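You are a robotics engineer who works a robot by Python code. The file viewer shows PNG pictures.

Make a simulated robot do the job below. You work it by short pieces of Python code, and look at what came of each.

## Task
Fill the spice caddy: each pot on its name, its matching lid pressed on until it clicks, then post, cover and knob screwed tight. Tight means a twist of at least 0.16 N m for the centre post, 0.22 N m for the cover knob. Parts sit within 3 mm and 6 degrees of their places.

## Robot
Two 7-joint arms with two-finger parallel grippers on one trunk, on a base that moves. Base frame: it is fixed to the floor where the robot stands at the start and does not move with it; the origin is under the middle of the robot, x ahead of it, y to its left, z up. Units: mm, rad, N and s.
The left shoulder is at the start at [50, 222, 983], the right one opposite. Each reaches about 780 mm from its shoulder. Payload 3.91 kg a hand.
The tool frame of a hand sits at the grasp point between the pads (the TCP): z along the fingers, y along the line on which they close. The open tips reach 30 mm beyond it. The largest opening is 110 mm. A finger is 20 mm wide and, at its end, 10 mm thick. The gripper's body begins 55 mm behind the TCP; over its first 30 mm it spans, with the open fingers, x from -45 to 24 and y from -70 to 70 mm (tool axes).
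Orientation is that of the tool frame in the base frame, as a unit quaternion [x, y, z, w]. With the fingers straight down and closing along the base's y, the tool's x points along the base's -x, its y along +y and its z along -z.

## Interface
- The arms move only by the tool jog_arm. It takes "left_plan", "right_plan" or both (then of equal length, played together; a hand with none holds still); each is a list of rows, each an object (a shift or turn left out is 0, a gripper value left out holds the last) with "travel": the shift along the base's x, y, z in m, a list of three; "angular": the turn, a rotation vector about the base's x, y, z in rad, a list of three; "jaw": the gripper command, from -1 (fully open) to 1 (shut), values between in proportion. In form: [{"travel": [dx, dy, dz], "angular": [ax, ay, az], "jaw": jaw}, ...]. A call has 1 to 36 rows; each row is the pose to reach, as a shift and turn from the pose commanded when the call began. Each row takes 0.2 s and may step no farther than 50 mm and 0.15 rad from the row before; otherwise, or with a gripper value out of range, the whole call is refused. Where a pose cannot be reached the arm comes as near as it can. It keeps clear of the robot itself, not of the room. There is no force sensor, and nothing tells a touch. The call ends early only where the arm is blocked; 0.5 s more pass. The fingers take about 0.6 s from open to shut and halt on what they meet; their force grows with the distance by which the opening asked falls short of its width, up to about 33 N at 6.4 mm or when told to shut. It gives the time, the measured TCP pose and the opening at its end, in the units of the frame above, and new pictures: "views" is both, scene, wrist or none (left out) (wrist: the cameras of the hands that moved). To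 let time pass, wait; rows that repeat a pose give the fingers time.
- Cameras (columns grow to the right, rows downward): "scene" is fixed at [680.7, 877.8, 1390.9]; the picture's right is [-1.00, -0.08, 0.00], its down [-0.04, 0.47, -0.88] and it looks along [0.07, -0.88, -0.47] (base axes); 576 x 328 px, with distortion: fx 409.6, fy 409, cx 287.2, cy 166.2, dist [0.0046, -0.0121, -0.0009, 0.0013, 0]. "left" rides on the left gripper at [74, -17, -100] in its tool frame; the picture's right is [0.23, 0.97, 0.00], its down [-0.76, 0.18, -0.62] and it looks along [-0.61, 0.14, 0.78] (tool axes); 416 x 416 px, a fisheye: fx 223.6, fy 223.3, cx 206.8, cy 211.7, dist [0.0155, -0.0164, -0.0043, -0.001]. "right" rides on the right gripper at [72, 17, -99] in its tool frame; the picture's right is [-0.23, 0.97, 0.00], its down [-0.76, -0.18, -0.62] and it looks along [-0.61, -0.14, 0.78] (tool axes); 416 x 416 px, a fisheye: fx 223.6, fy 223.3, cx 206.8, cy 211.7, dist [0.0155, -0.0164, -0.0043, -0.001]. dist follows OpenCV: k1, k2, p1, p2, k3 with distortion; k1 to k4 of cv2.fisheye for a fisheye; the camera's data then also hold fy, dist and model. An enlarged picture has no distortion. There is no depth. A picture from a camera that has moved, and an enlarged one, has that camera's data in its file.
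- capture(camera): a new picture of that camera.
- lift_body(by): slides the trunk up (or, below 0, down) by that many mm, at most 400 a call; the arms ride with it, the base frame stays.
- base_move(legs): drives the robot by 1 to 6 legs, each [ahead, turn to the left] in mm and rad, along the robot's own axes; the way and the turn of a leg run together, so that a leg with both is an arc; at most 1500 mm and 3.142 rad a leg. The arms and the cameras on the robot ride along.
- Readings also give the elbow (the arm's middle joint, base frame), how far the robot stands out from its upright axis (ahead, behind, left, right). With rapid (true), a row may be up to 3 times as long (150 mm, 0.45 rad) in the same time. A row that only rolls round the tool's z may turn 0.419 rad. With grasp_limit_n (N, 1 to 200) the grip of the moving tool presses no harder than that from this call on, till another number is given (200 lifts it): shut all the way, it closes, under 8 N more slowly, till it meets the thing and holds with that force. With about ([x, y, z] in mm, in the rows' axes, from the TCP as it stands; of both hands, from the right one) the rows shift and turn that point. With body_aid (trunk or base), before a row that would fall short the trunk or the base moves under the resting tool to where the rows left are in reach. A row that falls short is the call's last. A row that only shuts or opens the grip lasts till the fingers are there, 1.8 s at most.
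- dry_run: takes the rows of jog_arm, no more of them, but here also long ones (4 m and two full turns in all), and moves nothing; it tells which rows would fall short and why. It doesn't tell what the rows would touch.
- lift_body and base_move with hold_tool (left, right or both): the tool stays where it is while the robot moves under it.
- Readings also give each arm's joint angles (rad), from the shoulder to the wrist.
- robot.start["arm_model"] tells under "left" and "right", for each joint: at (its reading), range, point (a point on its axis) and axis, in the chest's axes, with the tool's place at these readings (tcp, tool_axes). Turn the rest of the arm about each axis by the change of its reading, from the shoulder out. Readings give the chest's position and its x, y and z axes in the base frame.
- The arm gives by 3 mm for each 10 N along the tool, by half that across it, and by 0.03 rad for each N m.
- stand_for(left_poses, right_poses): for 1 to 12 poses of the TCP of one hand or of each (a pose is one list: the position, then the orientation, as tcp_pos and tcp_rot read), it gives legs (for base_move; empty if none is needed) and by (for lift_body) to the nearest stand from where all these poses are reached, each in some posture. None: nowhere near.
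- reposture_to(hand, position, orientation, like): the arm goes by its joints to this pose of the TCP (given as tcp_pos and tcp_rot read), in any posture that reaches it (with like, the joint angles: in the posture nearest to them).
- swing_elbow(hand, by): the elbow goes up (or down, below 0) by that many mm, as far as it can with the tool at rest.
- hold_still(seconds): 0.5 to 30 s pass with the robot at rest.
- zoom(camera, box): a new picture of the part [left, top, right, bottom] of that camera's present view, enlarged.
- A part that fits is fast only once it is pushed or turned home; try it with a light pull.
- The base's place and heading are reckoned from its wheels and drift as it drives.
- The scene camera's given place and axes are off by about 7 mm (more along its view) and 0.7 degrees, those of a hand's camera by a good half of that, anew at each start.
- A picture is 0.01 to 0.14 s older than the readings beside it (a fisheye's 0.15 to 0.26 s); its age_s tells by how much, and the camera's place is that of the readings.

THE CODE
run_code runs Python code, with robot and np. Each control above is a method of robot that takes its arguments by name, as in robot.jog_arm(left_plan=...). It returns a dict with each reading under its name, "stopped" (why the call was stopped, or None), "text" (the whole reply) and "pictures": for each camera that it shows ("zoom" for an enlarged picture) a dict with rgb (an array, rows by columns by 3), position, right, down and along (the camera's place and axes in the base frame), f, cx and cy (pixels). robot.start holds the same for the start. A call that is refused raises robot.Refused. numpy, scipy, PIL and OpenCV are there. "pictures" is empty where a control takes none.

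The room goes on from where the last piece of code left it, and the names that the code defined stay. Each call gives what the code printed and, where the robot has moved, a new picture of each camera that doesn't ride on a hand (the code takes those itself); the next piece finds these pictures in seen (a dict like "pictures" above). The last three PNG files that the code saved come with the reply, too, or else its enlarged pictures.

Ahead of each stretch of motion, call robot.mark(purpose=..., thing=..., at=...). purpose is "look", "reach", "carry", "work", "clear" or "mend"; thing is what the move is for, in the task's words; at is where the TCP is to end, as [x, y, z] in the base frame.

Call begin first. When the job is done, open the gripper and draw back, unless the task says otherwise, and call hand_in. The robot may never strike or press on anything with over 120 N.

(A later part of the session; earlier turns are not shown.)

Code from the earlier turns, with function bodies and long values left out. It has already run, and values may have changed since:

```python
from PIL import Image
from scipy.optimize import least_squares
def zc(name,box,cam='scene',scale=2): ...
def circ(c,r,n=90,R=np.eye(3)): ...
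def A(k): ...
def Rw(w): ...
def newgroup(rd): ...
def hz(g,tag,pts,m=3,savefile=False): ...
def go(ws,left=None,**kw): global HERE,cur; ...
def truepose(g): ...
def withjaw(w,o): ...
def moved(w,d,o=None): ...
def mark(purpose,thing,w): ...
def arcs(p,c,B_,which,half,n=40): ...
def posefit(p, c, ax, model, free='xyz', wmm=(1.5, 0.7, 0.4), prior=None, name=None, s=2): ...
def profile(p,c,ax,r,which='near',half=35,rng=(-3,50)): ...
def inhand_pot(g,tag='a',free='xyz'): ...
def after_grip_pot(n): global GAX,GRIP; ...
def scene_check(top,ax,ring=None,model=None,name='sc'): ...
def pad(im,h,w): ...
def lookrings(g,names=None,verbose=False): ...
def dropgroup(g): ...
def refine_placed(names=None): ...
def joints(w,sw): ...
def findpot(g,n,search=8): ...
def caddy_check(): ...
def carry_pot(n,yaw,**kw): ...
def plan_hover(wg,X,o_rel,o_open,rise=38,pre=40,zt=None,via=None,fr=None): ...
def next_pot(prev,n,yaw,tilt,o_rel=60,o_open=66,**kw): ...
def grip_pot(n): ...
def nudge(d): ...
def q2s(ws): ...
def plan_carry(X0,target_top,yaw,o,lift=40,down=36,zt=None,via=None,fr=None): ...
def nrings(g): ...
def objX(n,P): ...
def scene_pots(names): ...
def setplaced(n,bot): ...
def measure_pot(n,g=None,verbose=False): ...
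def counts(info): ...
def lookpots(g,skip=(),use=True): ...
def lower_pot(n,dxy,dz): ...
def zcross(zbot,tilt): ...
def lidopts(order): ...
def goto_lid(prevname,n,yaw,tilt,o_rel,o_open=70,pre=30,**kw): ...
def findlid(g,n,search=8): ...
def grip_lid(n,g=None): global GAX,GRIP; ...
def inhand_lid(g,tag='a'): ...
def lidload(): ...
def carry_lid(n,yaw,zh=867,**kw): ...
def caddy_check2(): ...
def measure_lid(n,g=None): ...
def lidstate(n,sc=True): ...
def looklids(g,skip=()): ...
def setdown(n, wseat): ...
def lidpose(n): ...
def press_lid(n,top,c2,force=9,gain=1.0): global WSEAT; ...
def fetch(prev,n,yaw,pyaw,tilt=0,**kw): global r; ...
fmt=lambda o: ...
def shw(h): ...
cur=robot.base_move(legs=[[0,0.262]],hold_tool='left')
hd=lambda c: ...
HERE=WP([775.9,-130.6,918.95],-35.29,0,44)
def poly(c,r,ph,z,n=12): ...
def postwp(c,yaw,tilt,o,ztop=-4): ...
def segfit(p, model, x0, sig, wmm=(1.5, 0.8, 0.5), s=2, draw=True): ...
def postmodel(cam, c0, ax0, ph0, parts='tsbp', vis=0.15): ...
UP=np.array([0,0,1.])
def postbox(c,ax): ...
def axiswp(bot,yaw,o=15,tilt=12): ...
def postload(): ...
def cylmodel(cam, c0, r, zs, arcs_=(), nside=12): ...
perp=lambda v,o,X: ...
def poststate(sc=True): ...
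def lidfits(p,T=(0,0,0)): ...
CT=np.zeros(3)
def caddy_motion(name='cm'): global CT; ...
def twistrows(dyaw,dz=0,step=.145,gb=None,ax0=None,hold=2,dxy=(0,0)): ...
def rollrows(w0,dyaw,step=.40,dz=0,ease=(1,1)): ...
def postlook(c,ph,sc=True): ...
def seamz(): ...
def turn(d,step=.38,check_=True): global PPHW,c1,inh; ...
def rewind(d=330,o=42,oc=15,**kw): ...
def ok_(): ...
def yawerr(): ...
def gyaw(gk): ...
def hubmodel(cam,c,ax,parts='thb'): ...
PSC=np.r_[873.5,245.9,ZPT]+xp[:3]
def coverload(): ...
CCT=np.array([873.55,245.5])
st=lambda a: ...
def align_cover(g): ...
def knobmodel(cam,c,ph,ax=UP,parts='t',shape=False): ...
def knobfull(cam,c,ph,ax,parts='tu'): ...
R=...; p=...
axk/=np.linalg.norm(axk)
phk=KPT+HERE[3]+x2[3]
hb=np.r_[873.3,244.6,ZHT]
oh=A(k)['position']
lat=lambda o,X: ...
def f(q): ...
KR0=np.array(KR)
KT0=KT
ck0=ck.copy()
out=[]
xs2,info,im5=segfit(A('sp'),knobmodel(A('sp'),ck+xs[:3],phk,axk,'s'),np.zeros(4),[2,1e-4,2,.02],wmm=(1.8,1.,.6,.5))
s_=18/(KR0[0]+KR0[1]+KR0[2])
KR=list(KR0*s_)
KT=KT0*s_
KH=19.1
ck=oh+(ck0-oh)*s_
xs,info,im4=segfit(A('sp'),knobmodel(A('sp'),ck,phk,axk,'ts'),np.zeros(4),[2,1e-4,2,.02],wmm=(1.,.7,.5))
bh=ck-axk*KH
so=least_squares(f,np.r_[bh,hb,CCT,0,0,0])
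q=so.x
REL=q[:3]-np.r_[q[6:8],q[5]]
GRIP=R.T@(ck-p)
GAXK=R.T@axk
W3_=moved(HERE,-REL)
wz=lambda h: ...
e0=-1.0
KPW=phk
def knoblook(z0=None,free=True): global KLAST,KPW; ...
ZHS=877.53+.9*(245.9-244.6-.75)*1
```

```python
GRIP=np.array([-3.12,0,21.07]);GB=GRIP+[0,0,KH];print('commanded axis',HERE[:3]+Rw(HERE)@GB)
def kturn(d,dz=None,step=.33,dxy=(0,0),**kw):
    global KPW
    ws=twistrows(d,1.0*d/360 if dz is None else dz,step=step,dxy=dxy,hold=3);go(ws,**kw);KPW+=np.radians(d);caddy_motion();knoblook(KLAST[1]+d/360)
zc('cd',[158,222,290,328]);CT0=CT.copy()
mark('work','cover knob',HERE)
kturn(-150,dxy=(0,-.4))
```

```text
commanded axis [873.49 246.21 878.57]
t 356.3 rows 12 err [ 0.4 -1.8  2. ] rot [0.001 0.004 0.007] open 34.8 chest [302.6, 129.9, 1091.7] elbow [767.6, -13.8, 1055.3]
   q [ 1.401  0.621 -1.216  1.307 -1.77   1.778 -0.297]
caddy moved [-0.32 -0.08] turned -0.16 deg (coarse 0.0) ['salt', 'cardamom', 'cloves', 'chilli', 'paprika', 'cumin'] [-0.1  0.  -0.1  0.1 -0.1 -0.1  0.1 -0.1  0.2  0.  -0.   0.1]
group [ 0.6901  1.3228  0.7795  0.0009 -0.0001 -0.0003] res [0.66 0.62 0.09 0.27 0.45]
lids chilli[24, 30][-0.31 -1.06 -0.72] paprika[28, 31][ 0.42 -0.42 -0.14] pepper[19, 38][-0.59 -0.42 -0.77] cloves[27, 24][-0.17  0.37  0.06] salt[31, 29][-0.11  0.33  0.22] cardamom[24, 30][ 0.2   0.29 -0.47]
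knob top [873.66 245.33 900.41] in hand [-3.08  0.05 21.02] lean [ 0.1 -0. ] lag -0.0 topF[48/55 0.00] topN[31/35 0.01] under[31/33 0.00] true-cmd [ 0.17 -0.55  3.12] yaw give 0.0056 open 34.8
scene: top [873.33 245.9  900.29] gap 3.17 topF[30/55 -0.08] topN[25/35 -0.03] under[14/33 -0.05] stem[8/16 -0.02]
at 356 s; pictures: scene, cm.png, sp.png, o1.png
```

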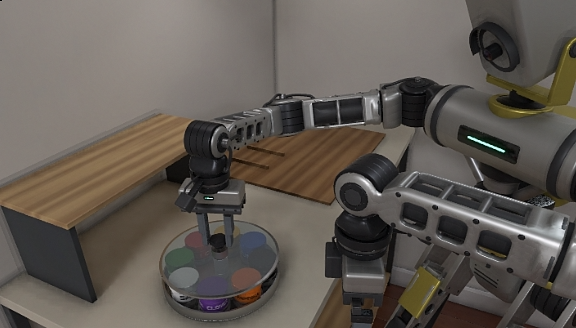

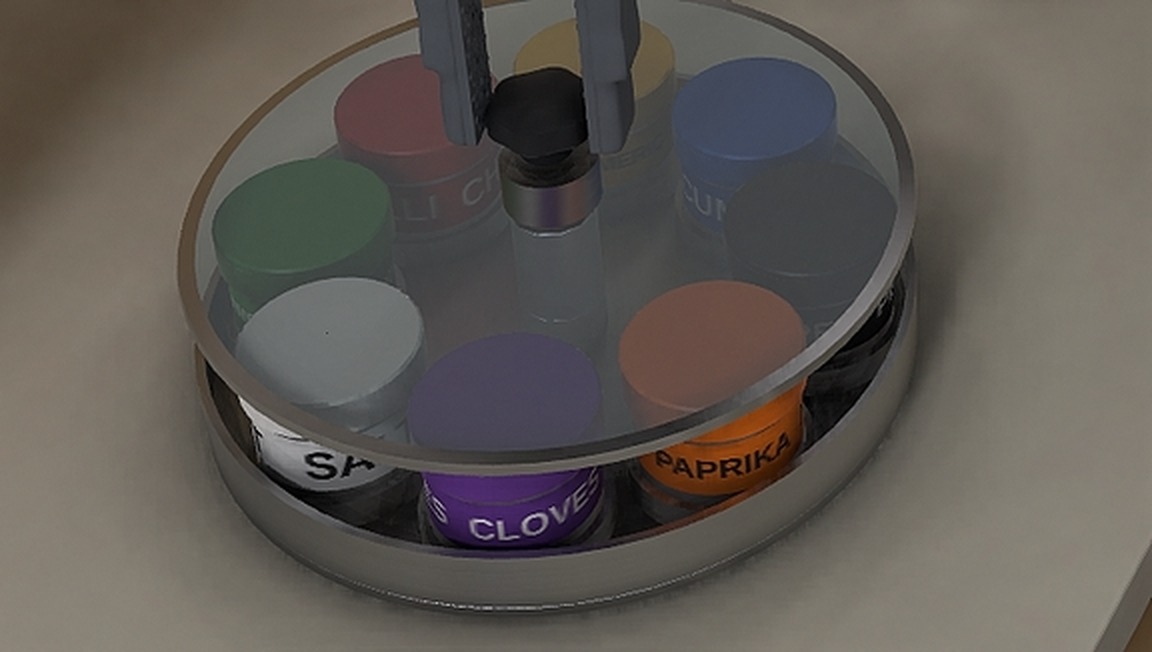

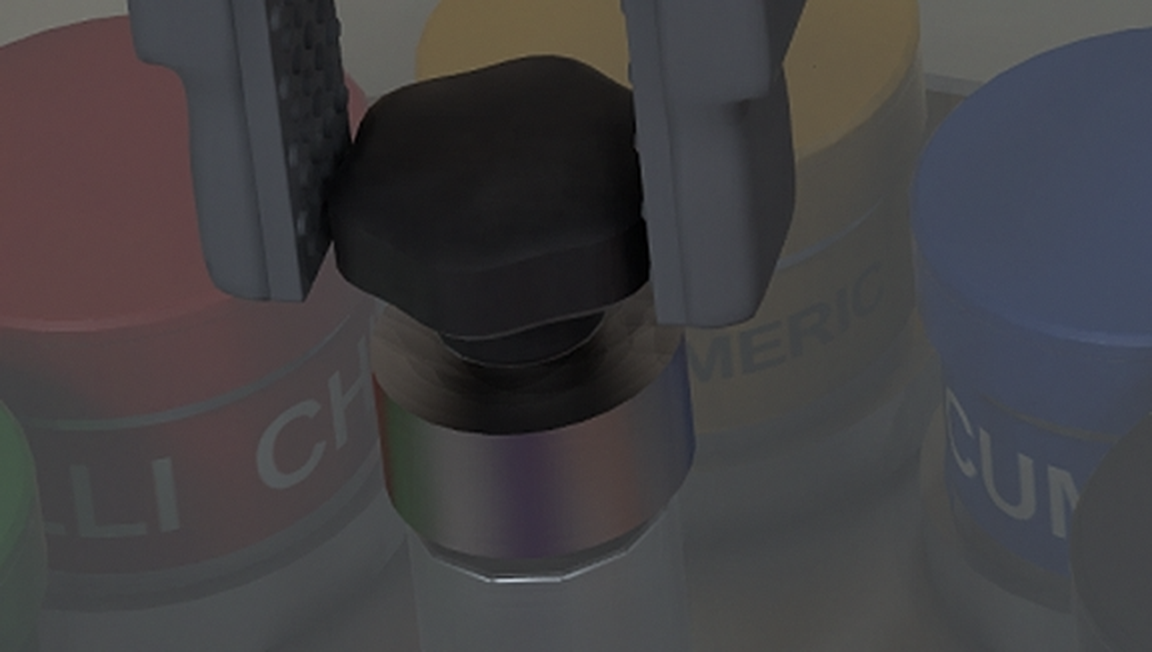

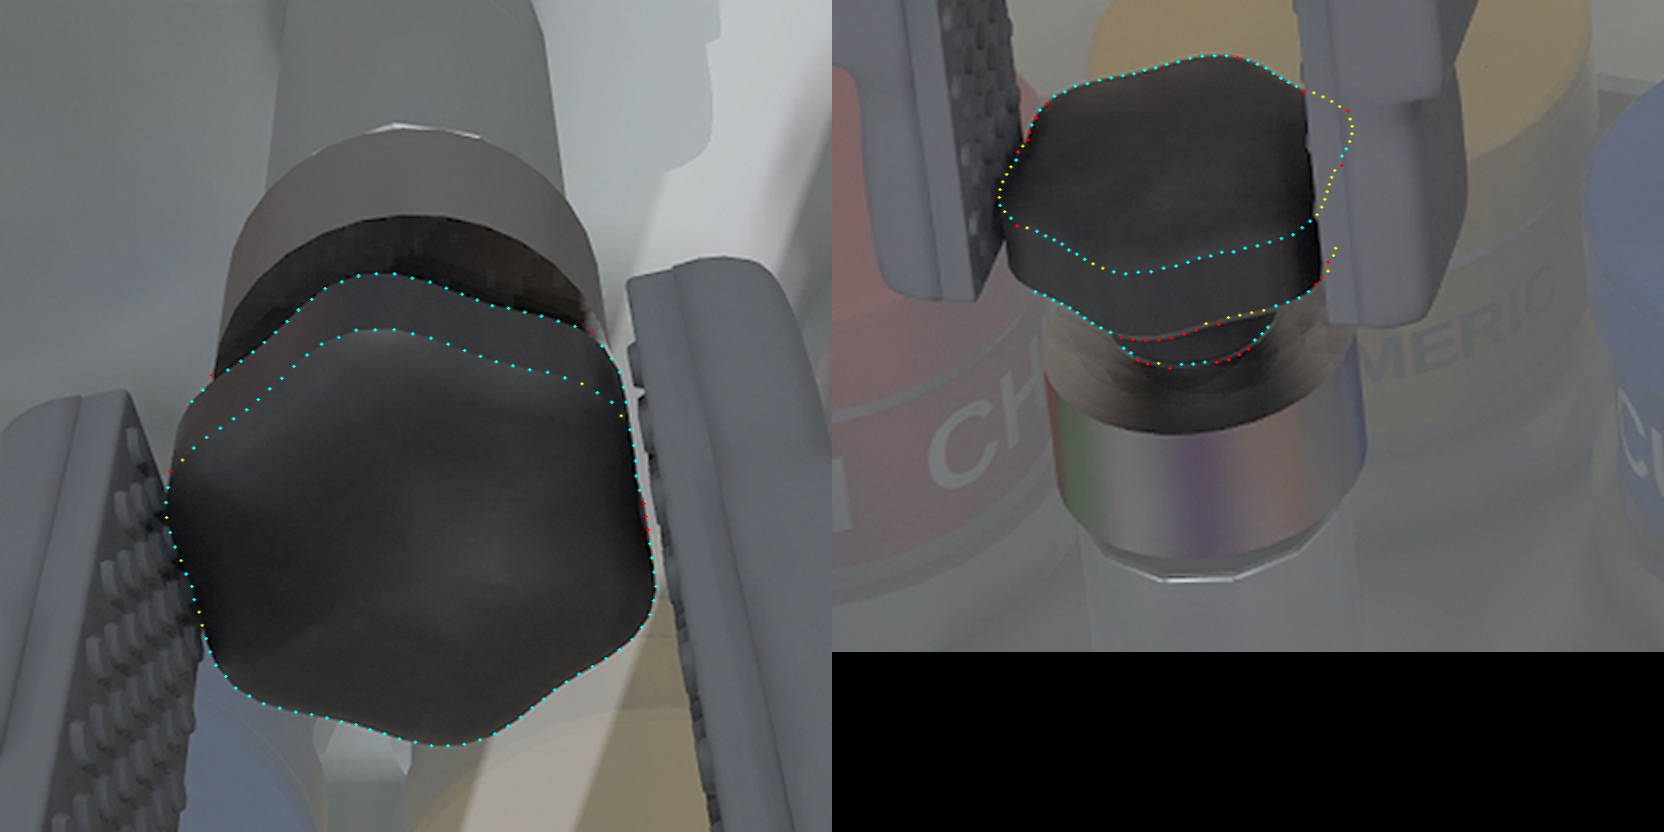

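```python
kturn(-180,step=.38)
axk_=(HERE[:3]+Rw(HERE)@GB)[:2];print('axis',axk_)
def kok(): return abs(np.degrees(CT[2]))<1.5 and abs(KLAST[0])<5
if kok():
    a=moved(HERE,[0,0,3.6]);b=withjaw(a,48);go([a,b])
    v=b.copy();v[:2]=[873.5,245.7];v[2]-=3.2;rr=rollrows(v,330,step=.41)
    ws=[(lambda w,f_:np.r_[b[:3]+(w[:3]-b[:3])*f_,w[3:]])(w,min(1,(i+1)/8)) for i,w in enumerate(rr)];go(ws);go([withjaw(HERE,20)],grasp_limit_n=5)
    GRIP=np.array([0,0,17.9]);GB=np.array([0,0,37.]);KPW+=np.radians(KLAST[0])
    kturn(-150,step=.38)
    if kok(): kturn(-180,step=.38)
```

```text
t 359.0 rows 13 err [ 0.3 -0.7  2.5] rot [-0.    -0.006  0.007] open 34.8 chest [302.6, 128.1, 1094.2] elbow [765.3, -13.9, 1035.1]
   q [ 1.307  0.611 -1.066  1.339 -1.876  1.85   2.831]
caddy moved [-0.31 -0.09] turned -0.17 deg (coarse 0.0) ['salt', 'cardamom', 'cloves', 'chilli', 'paprika', 'pepper', 'cumin'] [-0.1 -0.1 -0.1  0.1 -0.1 -0.1  0.1 -0.1  0.2  0.  -0.1  0.1  0.1  0. ]
group [-0.1439  0.0387  1.0677  0.0001  0.0014  0.0005] res [0.17 0.49 0.41 0.16 0.17 0.88]
lids turmeric[38, 38][-0.17  0.11  0.28] chilli[24, 37][-0.45 -0.51  0.35] paprika[21, 31][ 0.32 -0.24 -0.12] pepper[21, 31][ 0.29 -0.47  0.69] cumin[33, 39][-0.07  0.05  0.53] cardamom[25, 38][0.28 0.83 0.23]
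knob top [873.61 245.6  900.2 ] in hand [-3.12  0.03 21.09] lean [-0.   0.1] lag 0.1 topF[49/55 0.01] topN[30/35 0.00] under[33/33 -0.00] true-cmd [ 0.07 -0.19  3.47] yaw give 0.0072 open 34.8
scene: top [873.44 245.9  899.71] gap 2.58 topF[31/55 -0.03] topN[21/35 -0.07] under[11/33 -0.07] stem[3/16 0.28]
axis [873.49 245.81]
t 359.7 rows 2 err [ 0.1 -0.3 -1. ] rot [-0.    -0.006  0.007] open 47.7 chest [302.9, 128.4, 1094.1] elbow [765.3, -13.9, 1035.1]
   q [ 1.307  0.613 -1.066  1.34  -1.874  1.85   2.833]
t 363.5 rows 16 err [ 0.4 -0.9 -0.6] rot [-0.004 -0.     0.007] open 47.7 chest [303.0, 128.3, 1094.2] elbow [767.2, -20.1, 1070.0]
   q [ 1.473  0.649 -1.356  1.321 -1.686  1.705 -2.901]
t 365.3 rows 1 err [ 0.7 -0.8 -0.5] rot [-0.005  0.002  0.004] open 35.5 chest [303.0, 128.4, 1094.2] elbow [767.2, -20.1, 1070.0]
   q [ 1.473  0.648 -1.356  1.319 -1.686  1.705 -2.897]
t 367.6 rows 11 err [ 0.7 -1.2 -0.6] rot [-0.003  0.006  0.007] open 35.5 chest [303.0, 128.3, 1094.2] elbow [766.9, -19.2, 1060.8]
   q [ 1.415  0.639 -1.262  1.321 -1.745  1.751 -0.288]
caddy moved [-0.32 -0.06] turned -0.17 deg (coarse 0.0) ['salt', 'cardamom', 'cloves', 'chilli', 'paprika', 'cumin'] [-0.1 -0.  -0.1  0.1 -0.1 -0.1  0.1 -0.1  0.2  0.  -0.   0.1]
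group [ 0.0936  0.252   0.2232  0.0007 -0.     -0.0015] res [0.57 0.74 0.19 0.29 0.26 0.49]
lids chilli[24, 30][-0.2  -1.04 -0.7 ] paprika[29, 33][ 0.49 -0.54 -0.12] pepper[17, 33][-0.46 -0.54 -0.67] cloves[32, 25][-0.16  0.29  0.01] salt[34, 29][-0.02  0.25 -0.12] cardamom[23, 29][ 0.23  0.3  -0.49]
knob top [873.72 245.06 899.01] in hand [-0.18 -0.05 18.43] lean [0.2 0.1] lag 0.3 topF[51/55 -0.01] topN[31/35 0.00] under[31/33 0.00] true-cmd [ 0.36 -0.43 -0.37] yaw give 0.0038 open 35.5
scene: top [873.33 245.9  899.36] gap 2.24 topF[33/55 -0.02] topN[23/35 -0.09] under[10/33 -0.06] stem[3/16 0.26]
t 370.3 rows 13 err [-0.6 -0.7 -1.8] rot [-0.001 -0.004  0.001] open 35.5 chest [302.8, 128.3, 1094.2] elbow [763.6, -11.3, 1038.0]
   q [ 1.312  0.604 -1.086  1.326 -1.871  1.838  2.838]
caddy moved [-0.33 -0.06] turned -0.17 deg (coarse 0.0) ['salt', 'cardamom', 'cloves', 'chilli', 'paprika', 'pepper', 'cumin'] [-0.1 -0.  -0.1  0.  -0.1 -0.   0.  -0.1  0.2  0.1  0.1  0.   0.   0.1]
group [ 0.3928  0.1555  0.9153 -0.      0.0011  0.0009] res [0.17 0.57 0.41 0.17 0.2  0.83]
lids turmeric[38, 39][-0.15  0.11  0.09] chilli[26, 36][-0.49 -0.55  0.29] paprika[21, 31][ 0.38 -0.25  0.01] pepper[24, 30][ 0.32 -0.49  0.7 ] cumin[31, 35][-0.07 -0.    0.67] cardamom[21, 39][0.18 0.7  0.42]
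knob top [873.61 245.44 899.46] in hand [ 0.05  0.04 17.96] lean [-0.1  0.1] lag 0.3 topF[44/55 0.01] topN[28/35 0.02] under[33/33 -0.00] true-cmd [ 0.1  -0.18  0.12] yaw give 0.0015 open 35.5
scene: top [873.2  245.9  898.88] gap 1.76 topF[35/55 -0.02] topN[27/35 -0.06] under[12/33 -0.04] stem[3/16 0.25]
at 370 s; pictures: scene, cm.png, sp.png, o1.png
```

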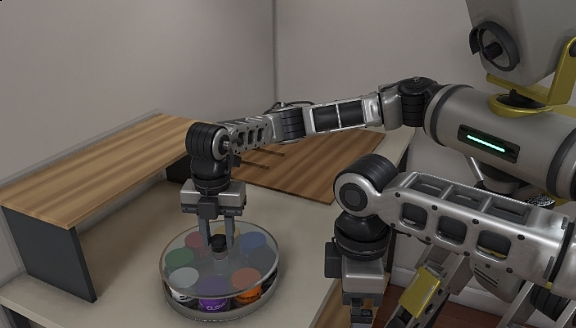

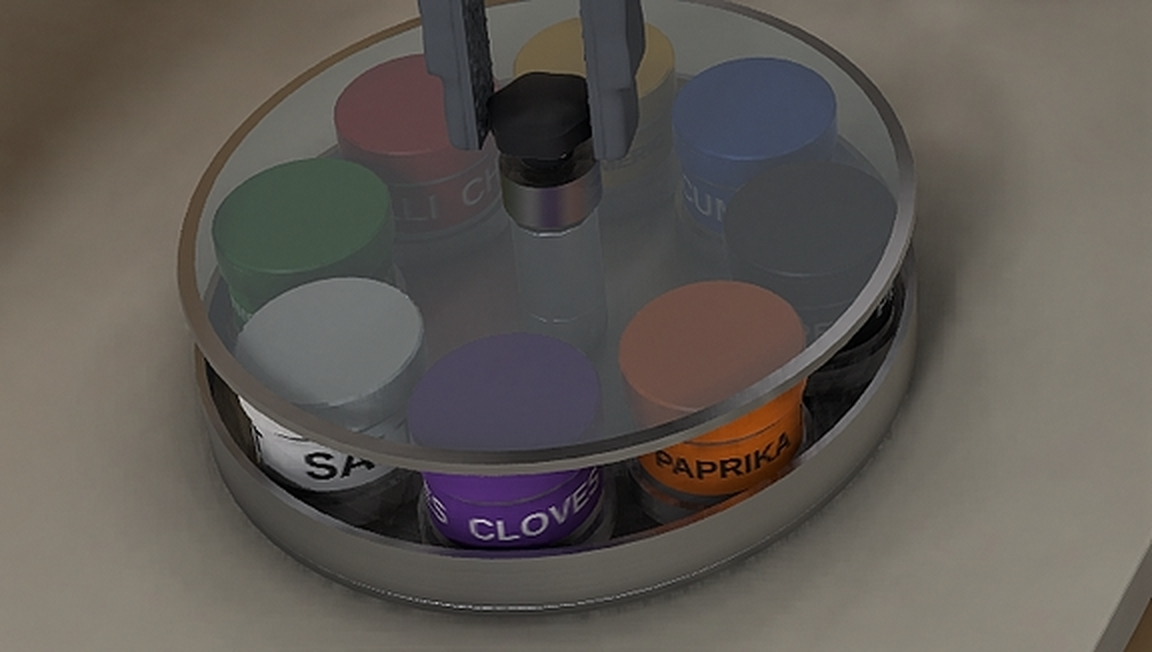

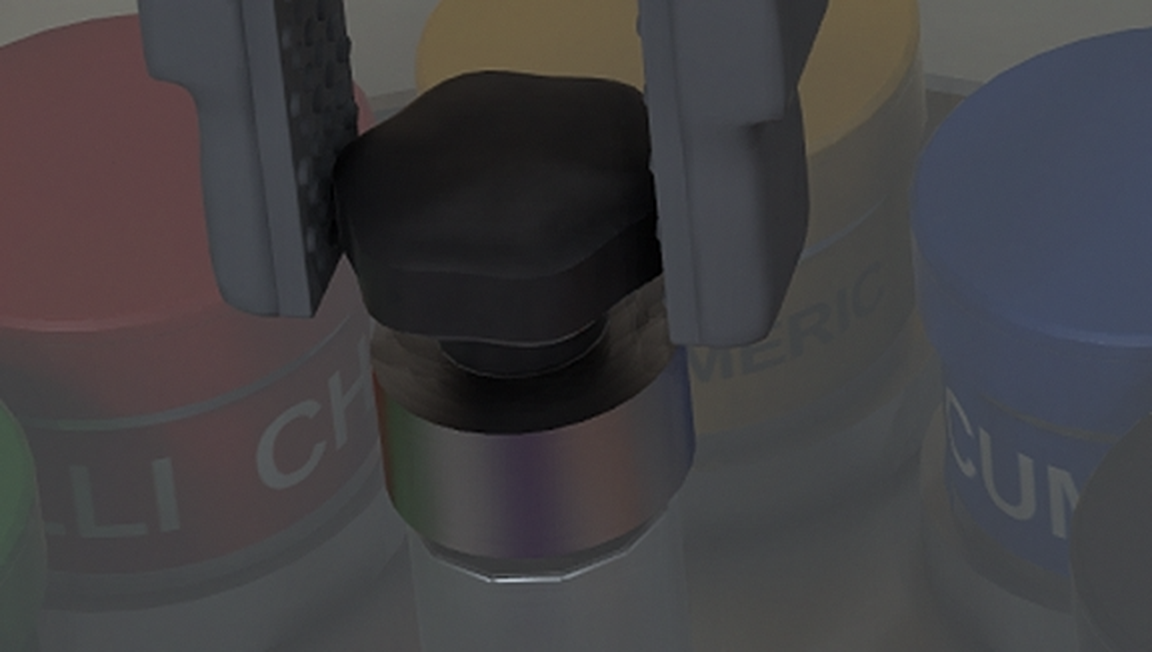

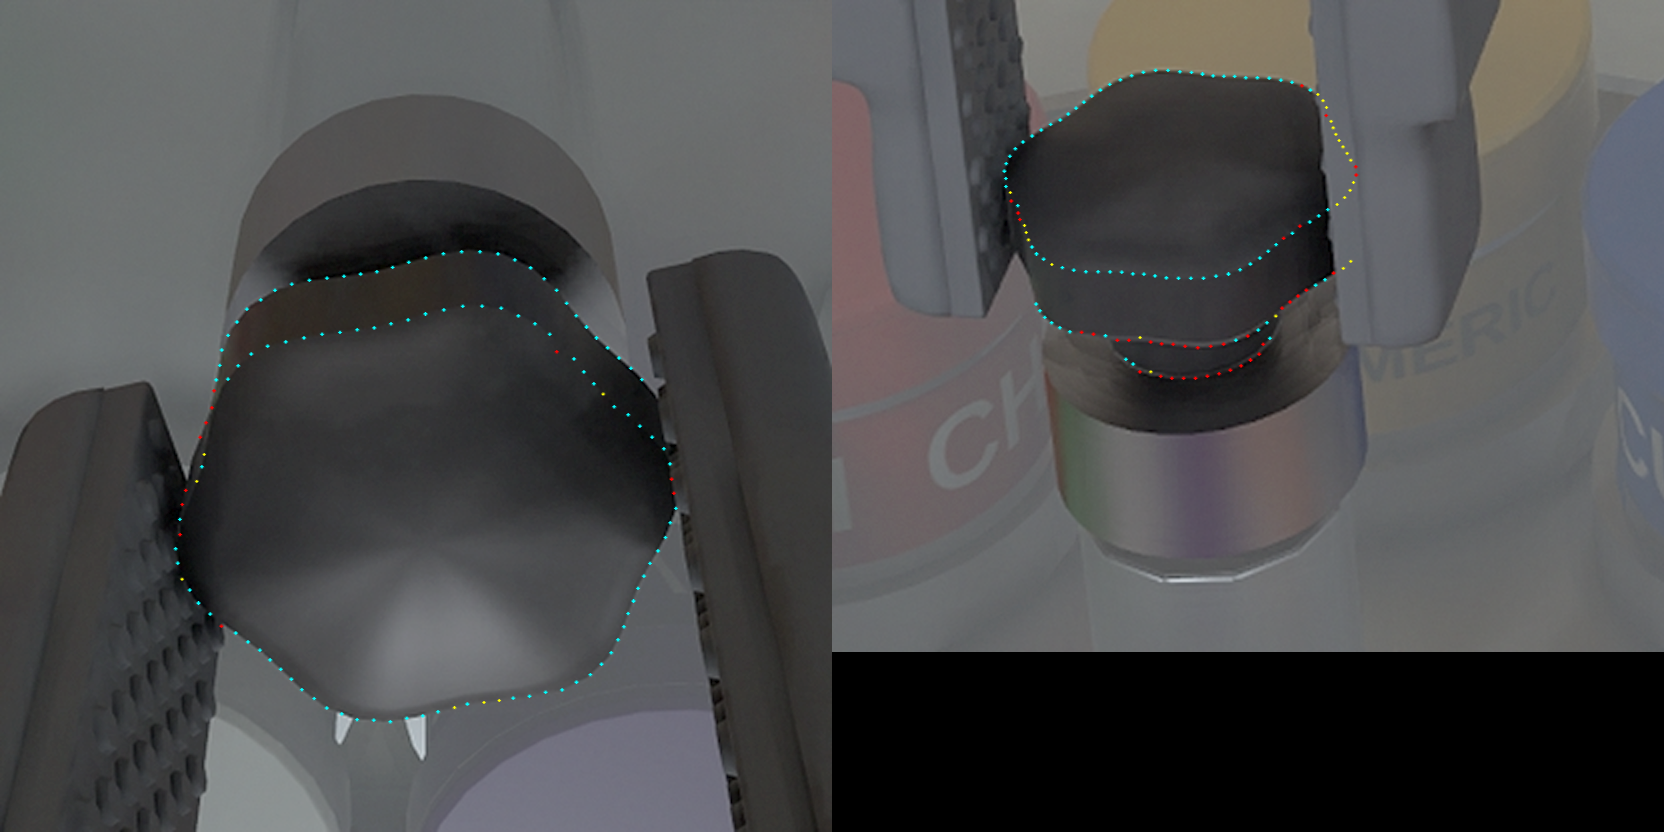

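```python
rewind(330,o=48,oc=20);kturn(-150,step=.38)
if kok(): kturn(-180,step=.38)
```

```text
t 371.0 rows 1 err [-1.4 -1.7 -1.5] rot [-0.004 -0.001  0.004] open 47.5 chest [302.9, 128.4, 1094.2] elbow [761.8, -10.7, 1035.4]
   q [ 1.312  0.604 -1.087  1.326 -1.869  1.838  2.836]
t 374.6 rows 16 err [ 0.  -0.9 -0.6] rot [ 0.002 -0.003  0.007] open 47.5 chest [303.0, 128.3, 1094.2] elbow [768.8, -18.4, 1071.7]
   q [ 1.475  0.653 -1.363  1.325 -1.684  1.696 -2.902]
t 375.8 rows 1 err [-0.2 -0.6 -0.7] rot [-0.001 -0.003  0.003] open 35.6 chest [303.0, 128.3, 1094.2] elbow [768.8, -18.4, 1071.7]
   q [ 1.473  0.653 -1.361  1.326 -1.684  1.696 -2.896]
t 378.1 rows 11 err [ 1.3 -0.9 -0.6] rot [-0.003  0.003  0.004] open 35.6 chest [302.8, 128.3, 1094.2] elbow [764.8, -16.7, 1061.3]
   q [ 1.417  0.641 -1.269  1.321 -1.74   1.744 -0.288]
caddy moved [-0.27 -0.1 ] turned -0.13 deg (coarse 0.0) ['salt', 'cardamom', 'cloves', 'chilli', 'paprika', 'cumin', 'turmeric'] [-0.  -0.  -0.   0.1 -0.1 -0.1  0.2 -0.1  0.2 -0.  -0.  -0.  -0.2  0.4]
group [-0.3309  0.9536  0.1853  0.0009  0.0005 -0.0003] res [0.75 0.73 0.08 0.28 0.17 0.41]
lids chilli[23, 30][-0.39 -0.96 -0.38] paprika[28, 33][ 0.44 -0.49 -0.37] pepper[17, 38][-0.71 -0.64 -1.13] cloves[29, 27][-0.11  0.27 -0.02] salt[31, 30][-0.04  0.19  0.04] cardamom[22, 29][ 0.21  0.28 -0.37]
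knob top [873.64 245.09 898.27] in hand [-0.08 -0.02 18.09] lean [ 0.1 -0.1] lag 0.9 topF[44/55 0.00] topN[29/35 0.00] under[32/33 -0.00] true-cmd [ 0.23 -0.51 -0.53] yaw give 0.0033 open 35.6
scene: top [873.39 245.9  898.41] gap 1.28 topF[39/55 -0.03] topN[18/35 -0.10] under[13/33 -0.05] stem[3/16 0.25]
t 380.8 rows 13 err [ 0.2 -1.2 -2.2] rot [-0.003 -0.003  0.001] open 35.6 chest [302.8, 128.3, 1094.2] elbow [760.7, -11.1, 1036.2]
   q [ 1.316  0.606 -1.098  1.326 -1.866  1.831  2.84 ]
caddy moved [-0.29 -0.06] turned -0.18 deg (coarse 0.0) ['salt', 'cardamom', 'cloves', 'chilli', 'paprika', 'cumin'] [ 0.  -0.  -0.   0.1 -0.3 -0.2  0.1 -0.1  0.2  0.1 -0.   0. ]
group [ 0.3702  0.1617  1.5031 -0.0001  0.0009  0.0008] res [0.17 0.57 0.38 0.14 0.11 0.7 ]
lids turmeric[36, 35][-0.13  0.09 -0.07] chilli[21, 36][-0.2  -0.49 -0.26] paprika[22, 30][ 0.45 -0.42  0.27] pepper[21, 32][ 0.28 -0.46  0.69] cumin[32, 34][0.02 0.01 0.6 ] cardamom[21, 38][0.29 0.75 0.02]
knob top [873.9  245.58 898.1 ] in hand [ 0.03 -0.06 17.79] lean [0.1 0.1] lag 1.9 topF[47/55 0.00] topN[31/35 0.01] under[33/33 -0.01] true-cmd [ 0.31 -0.03 -0.49] yaw give 0.0013 open 35.6
scene: top [873.33 245.9  897.93] gap 0.80 topF[40/55 -0.03] topN[20/35 -0.09] under[10/33 -0.11] stem[3/16 0.30]
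at 381 s; pictures: scene, cm.png, sp.png, o1.png
```

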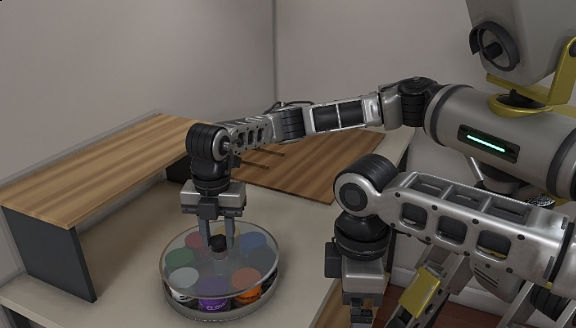

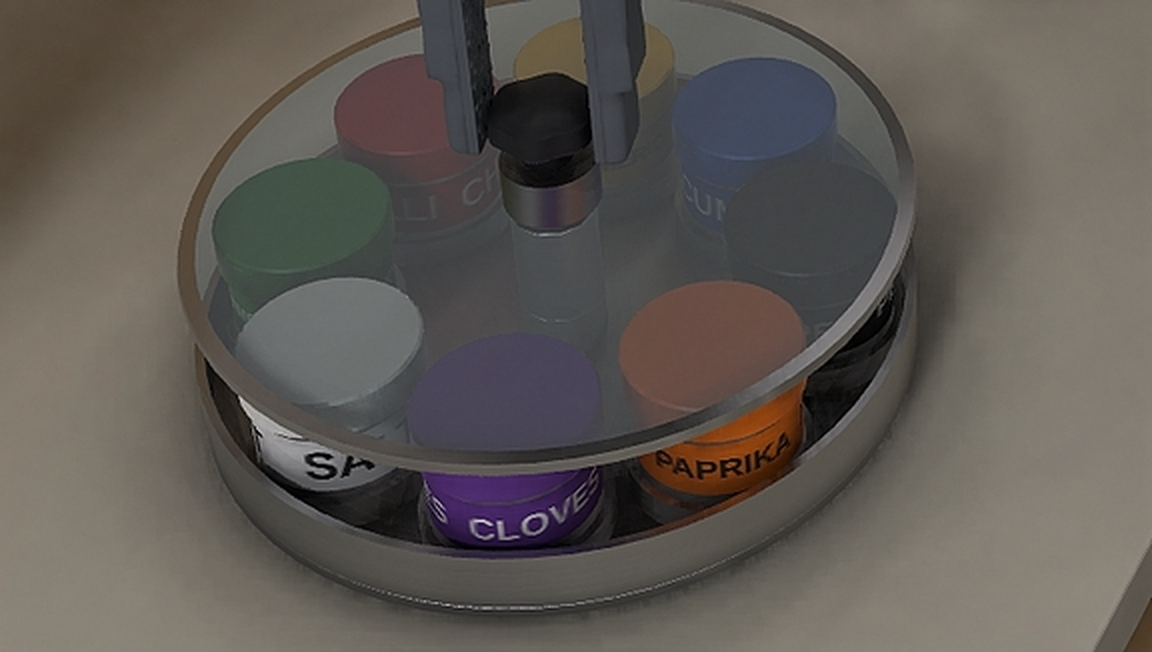

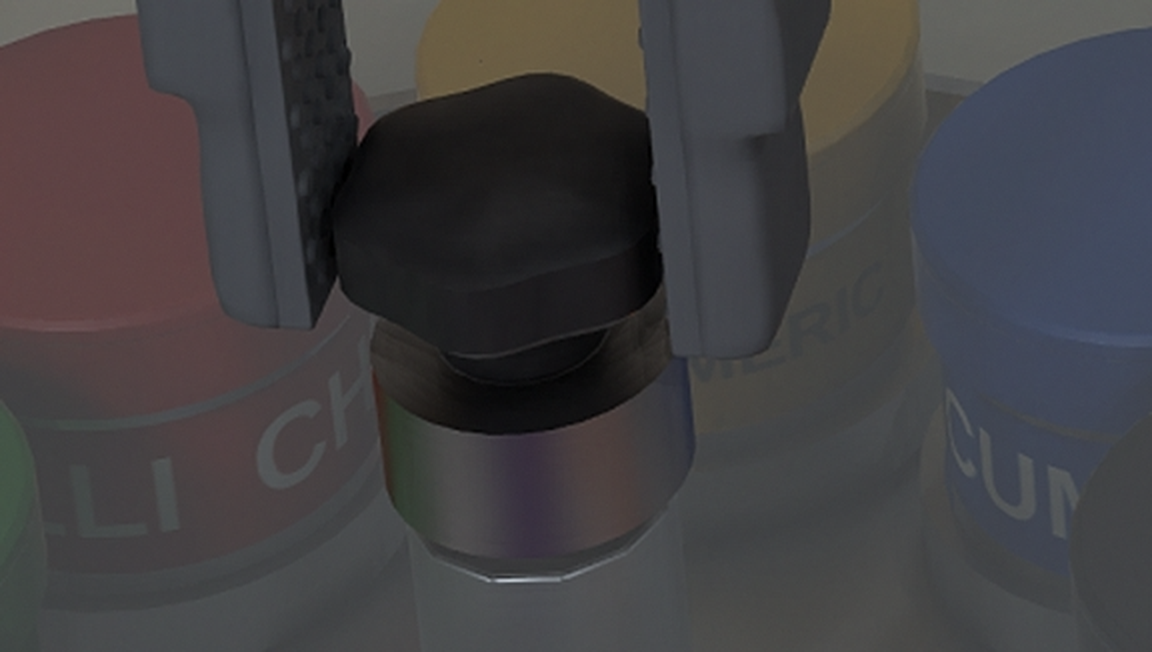

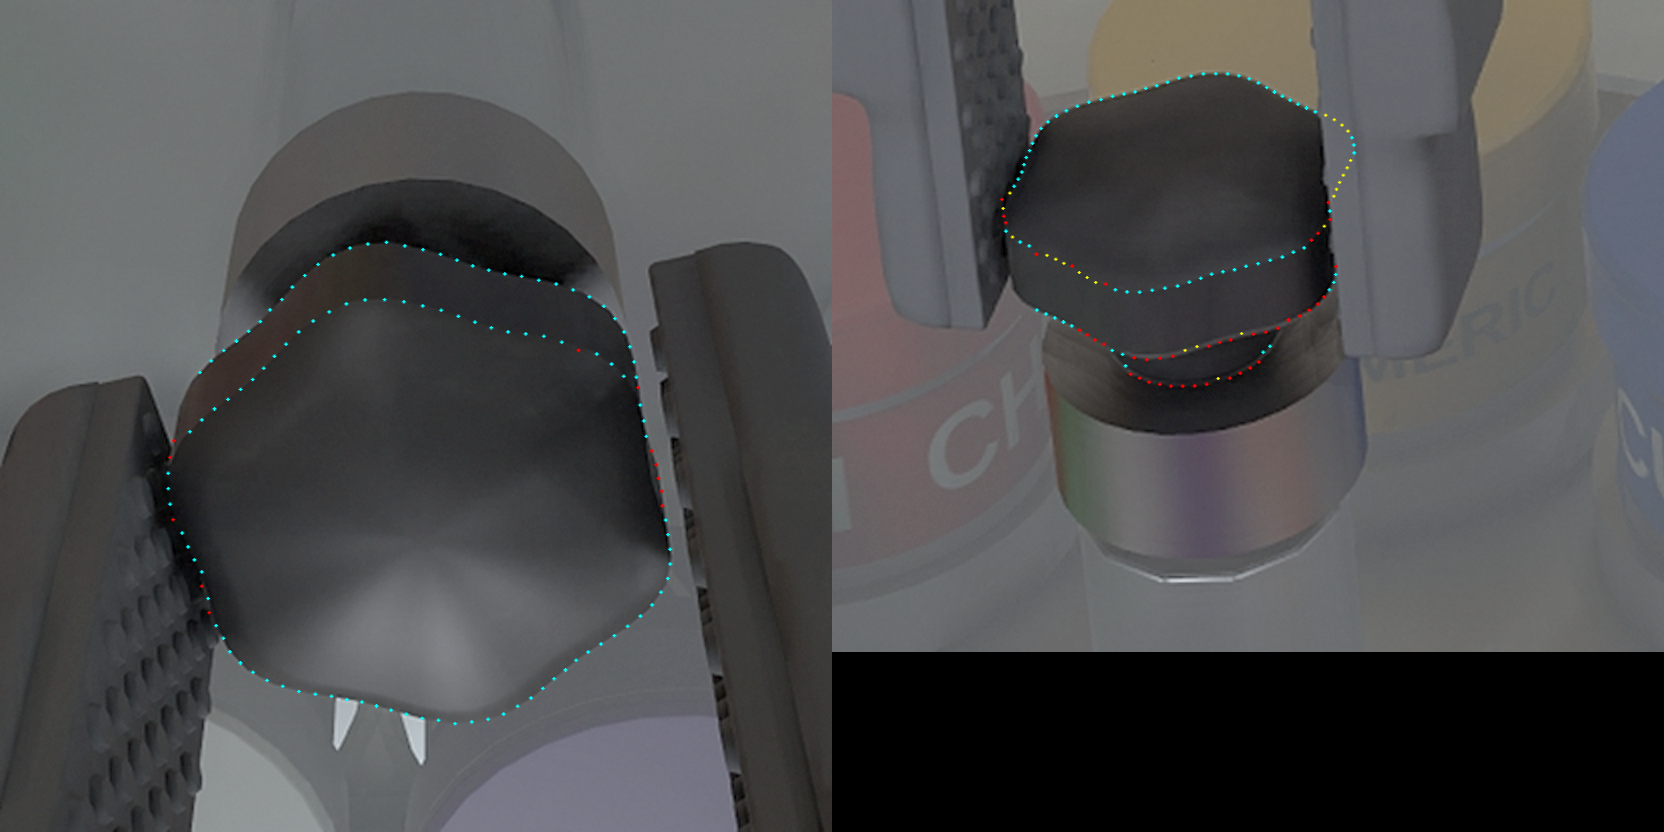

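```python
import inspect
KPW+=np.radians(KLAST[0])
mark('work','cover knob',HERE)
rewind(330,o=48,oc=20)
kturn(-150,step=.38)
print(kok(),KLAST, np.degrees(HERE[3]))
```

```text
t 381.4 rows 1 err [-0.2  1.5 -3.3] rot [-0.003 -0.003  0.001] open 47.8 chest [302.9, 128.3, 1094.2] elbow [760.6, -8.8, 1037.4]
   q [ 1.314  0.604 -1.1    1.323 -1.868  1.829  2.843]
t 385.1 rows 16 err [-0.3 -0.5 -1.5] rot [-0.001  0.002  0.014] open 47.8 chest [303.0, 128.3, 1094.2] elbow [768.9, -23.9, 1072.2]
   q [ 1.473  0.651 -1.367  1.321 -1.681  1.695 -2.906]
t 386.4 rows 1 err [-0.2 -0.5 -1.5] rot [-0.001  0.002  0.003] open 35.6 chest [303.0, 128.3, 1094.2] elbow [768.9, -23.9, 1072.2]
   q [ 1.473  0.651 -1.365  1.321 -1.681  1.695 -2.897]
t 388.7 rows 11 err [-0.5 -1.  -1.6] rot [ 0.003 -0.     0.004] open 35.6 chest [303.0, 128.4, 1094.2] elbow [766.9, -22.1, 1057.5]
   q [ 1.415  0.646 -1.271  1.33  -1.742  1.737 -0.283]
caddy moved [-0.33 -0.05] turned -0.19 deg (coarse 0.0) ['salt', 'cardamom', 'cloves', 'chilli', 'paprika', 'cumin'] [-0.   0.  -0.   0.1 -0.1 -0.1  0.  -0.1  0.2  0.1 -0.   0. ]
group [ 0.7678  0.4868 -0.124   0.0007 -0.0001 -0.0018] res [0.58 0.75 0.18 0.34 0.26 0.48]
lids chilli[21, 30][-0.2  -1.02 -0.64] paprika[31, 29][ 0.4  -0.6  -0.23] pepper[17, 38][-0.6  -0.64 -0.91] cloves[29, 26][-0.19  0.29  0.09] salt[34, 31][-0.07  0.24 -0.03] cardamom[22, 28][ 0.27  0.35 -0.42]
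knob top [873.63 245.17 897.48] in hand [-0.06  0.04 17.62] lean [-0.  0.] lag 0.5 topF[48/55 -0.00] topN[30/35 0.00] under[32/33 -0.00] true-cmd [ 0.09 -0.55 -0.86] yaw give 0.0017 open 35.6
scene: top [873.24 245.9  897.53] gap 0.41 topF[34/55 -0.05] topN[26/35 -0.08] under[9/33 -0.05] stem[4/16 0.21]
True (np.float64(0.4680260941151779), np.float64(897.5347598326985), array([-0.06,  0.04, 17.62]), array([873.63, 245.17, 897.48])) -92.0
at 389 s; pictures: scene, cm.png, sp.png, o1.png
```

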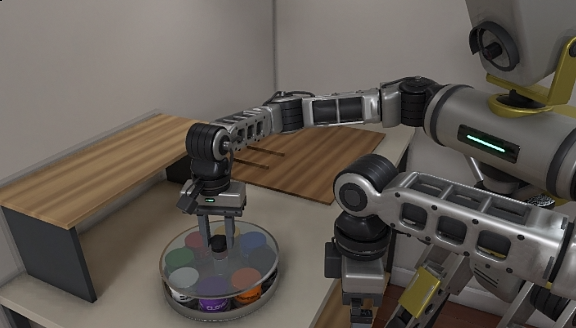

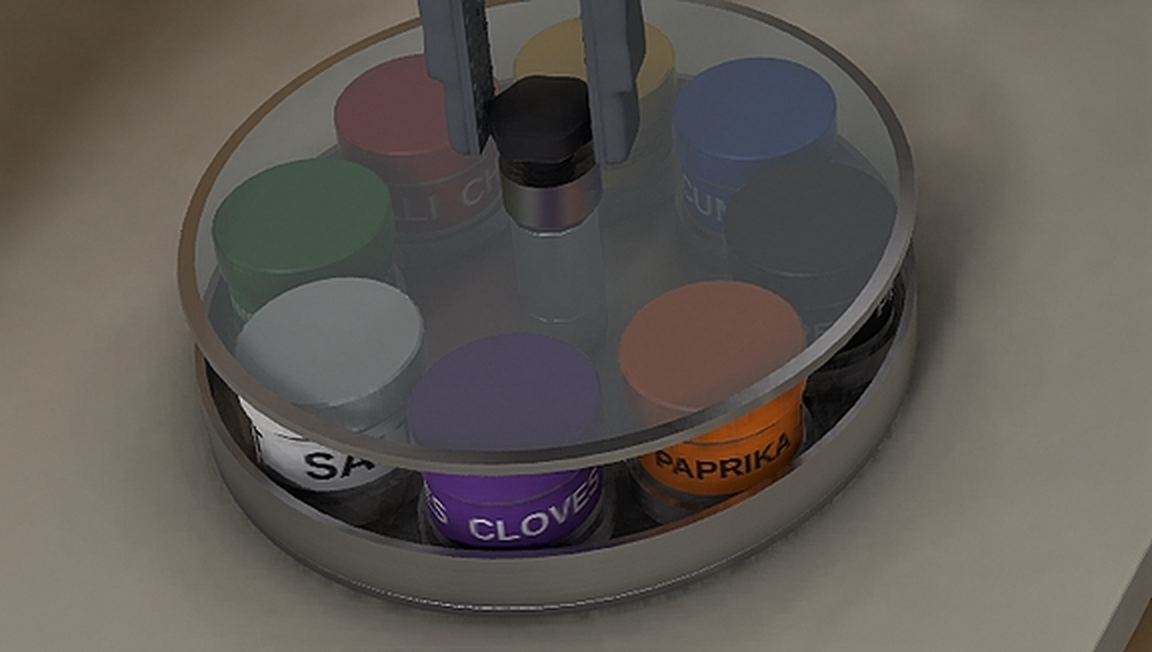

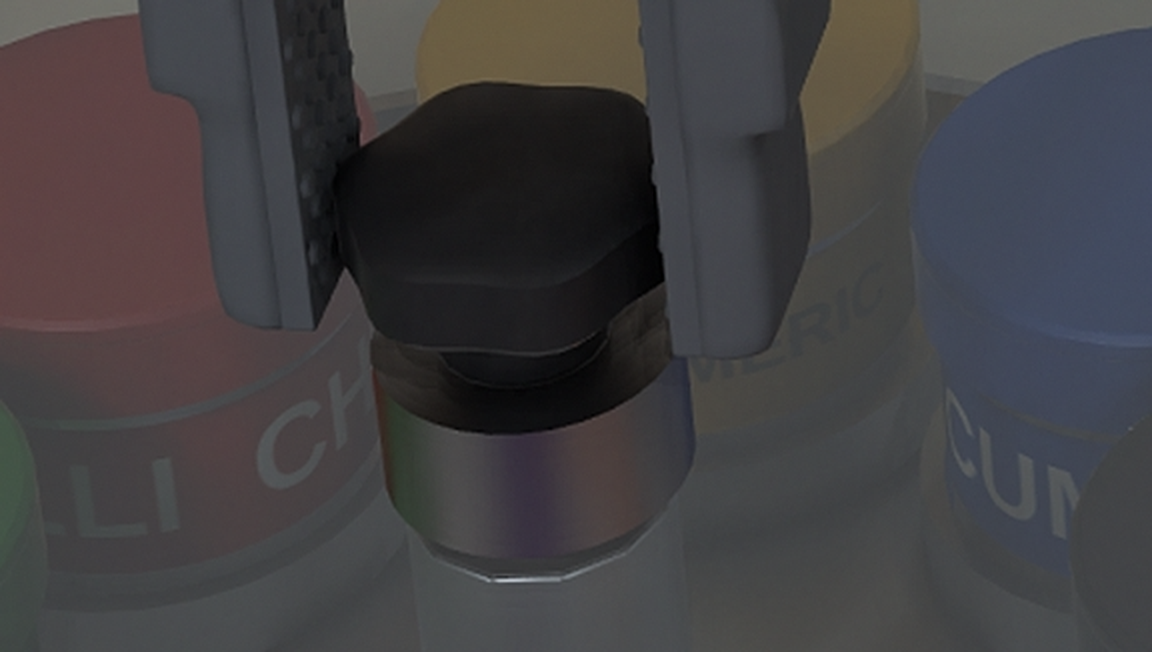

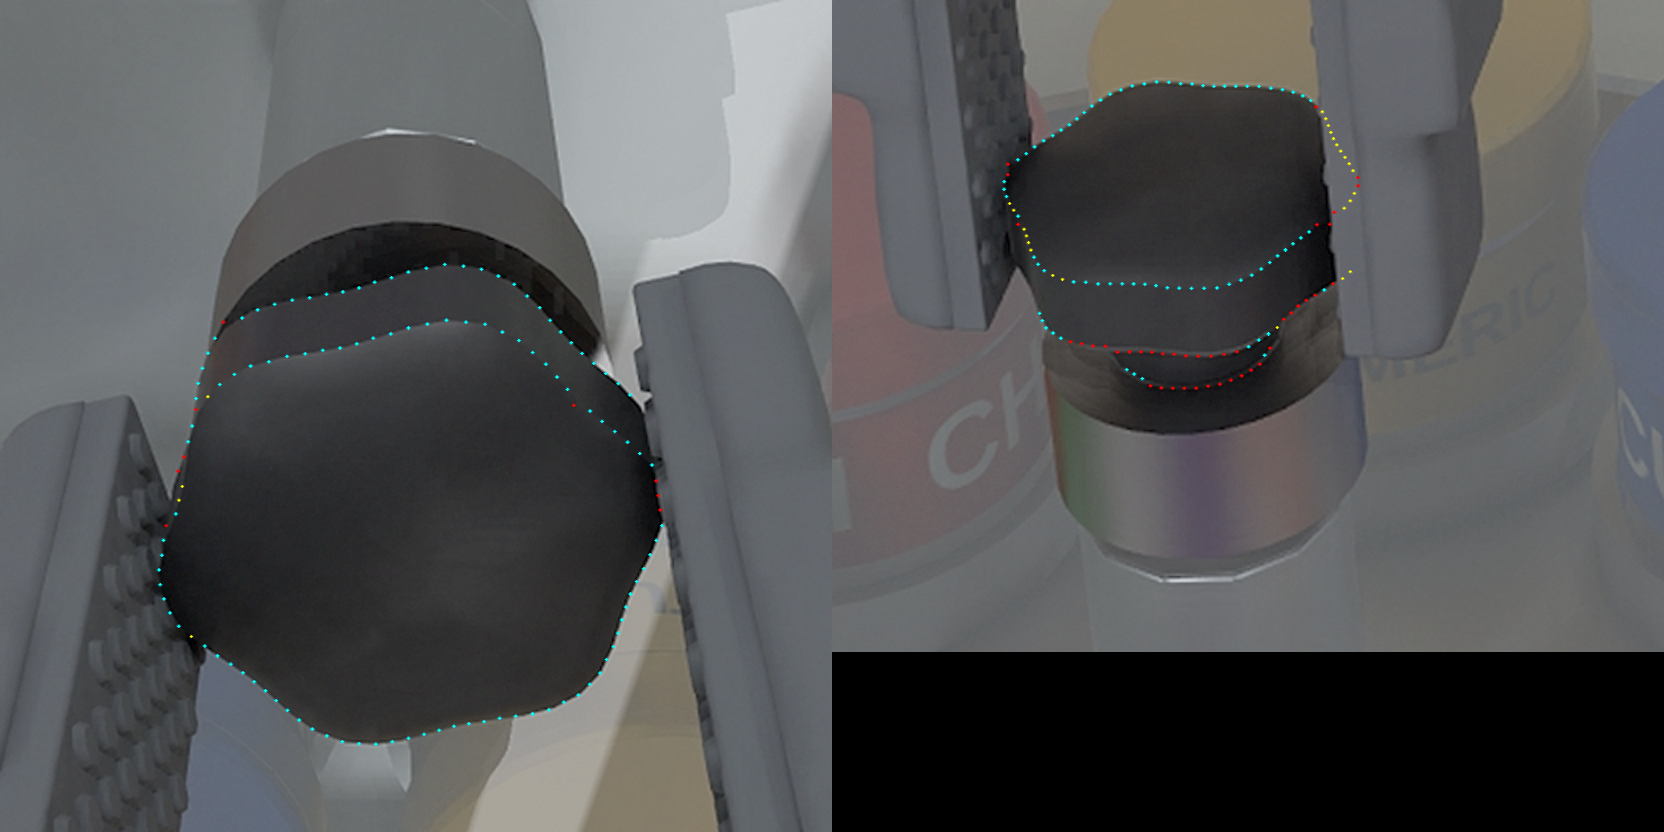

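```python
KPW+=np.radians(KLAST[0])
kturn(-90,step=.38)
print(kok(),KLAST, np.degrees(HERE[3]))
if kok():
    KPW+=np.radians(KLAST[0])
    kturn(-88,step=.38)
    print(kok(),KLAST, np.degrees(HERE[3]))
```

```text
t 390.6 rows 9 err [-0.1 -0.6 -1.4] rot [-0.002 -0.004  0.005] open 35.6 chest [303.0, 128.3, 1094.2] elbow [764.6, -18.0, 1049.1]
   q [ 1.372  0.63  -1.196  1.328 -1.796  1.777  1.279]
caddy moved [-0.33 -0.07] turned -0.18 deg (coarse 0.0) ['salt', 'cardamom', 'cloves', 'chilli', 'paprika', 'pepper', 'cumin'] [-0.  -0.  -0.   0.  -0.2 -0.1  0.1 -0.   0.2  0.   0.   0.  -0.   0.1]
group [ 0.5289 -0.2313  0.0589 -0.      0.0004  0.0003] res [0.21 0.61 0.1  0.1  0.07 0.42]
lids turmeric[27, 38][-0.35 -0.07 -0.77] chilli[30, 33][-0.39 -0.69 -0.65] cumin[21, 28][-0.77 -0.25 -1.1 ] cloves[16, 35][-0.17  0.07 -0.28] salt[30, 36][-0.01  0.28 -0.59] cardamom[40, 36][ 0.15  0.45 -0.22]
knob top [873.48 245.37 896.69] in hand [-0.11  0.01 17.74] lean [-0.1  0. ] lag 0.2 topF[44/55 0.00] topN[30/35 0.01] under[33/33 -0.01] true-cmd [ 0.03 -0.29 -1.29] yaw give 0.0054 open 35.6
scene: top [873.44 245.9  897.28] gap 0.16 topF[18/55 -0.01] topN[21/35 -0.01] under[2/33 0.14] stem[3/16 0.03]
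True (np.float64(0.20698598207063412), np.float64(897.2828037828879), array([-0.11,  0.01, 17.74]), array([873.48, 245.37, 896.69])) -182.0
t 392.3 rows 8 err [ 0.1 -0.5 -1.4] rot [-0.003 -0.    -0.   ] open 35.6 chest [303.0, 128.4, 1094.2] elbow [765.5, -9.6, 1037.0]
   q [ 1.316  0.606 -1.1    1.323 -1.862  1.829  2.801]
caddy moved [-0.33 -0.04] turned -0.18 deg (coarse 0.0) ['salt', 'cardamom', 'cloves', 'chilli', 'paprika', 'pepper', 'cumin'] [-0.1 -0.  -0.1  0.1 -0.1 -0.1  0.1 -0.1  0.2  0.   0.1  0.1 -0.1 -0. ]
group [ 0.1208  0.234   0.6515 -0.      0.0012  0.0007] res [0.15 0.57 0.36 0.19 0.17 0.85]
lids turmeric[36, 39][-0.14  0.1   0.09] chilli[24, 38][-0.37 -0.55  0.18] paprika[19, 29][ 0.41 -0.36  0.23] pepper[20, 33][ 0.28 -0.42  0.53] cumin[35, 40][-0.04 -0.01  0.61] cardamom[19, 39][0.01 0.63 0.61]
knob top [873.74 245.44 897.65] in hand [ 0.03  0.03 17.39] lean [0.4 0.2] lag -0.0 topF[40/55 -0.00] topN[27/35 0.01] under[32/33 -0.01] true-cmd [ 0.29 -0.17 -0.43] yaw give 0.0009 open 35.6
scene: top [873.45 245.9  897.04] gap -0.08 topF[32/55 -0.05] topN[26/35 -0.06] under[12/33 -0.04] stem[5/16 0.23]
True (np.float64(-0.04342870507220198), np.float64(897.0433844367626), array([ 0.03,  0.03, 17.39]), array([873.74, 245.44, 897.65])) -270.0
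at 392 s; pictures: scene, cm.png, sp.png, o1.png
```

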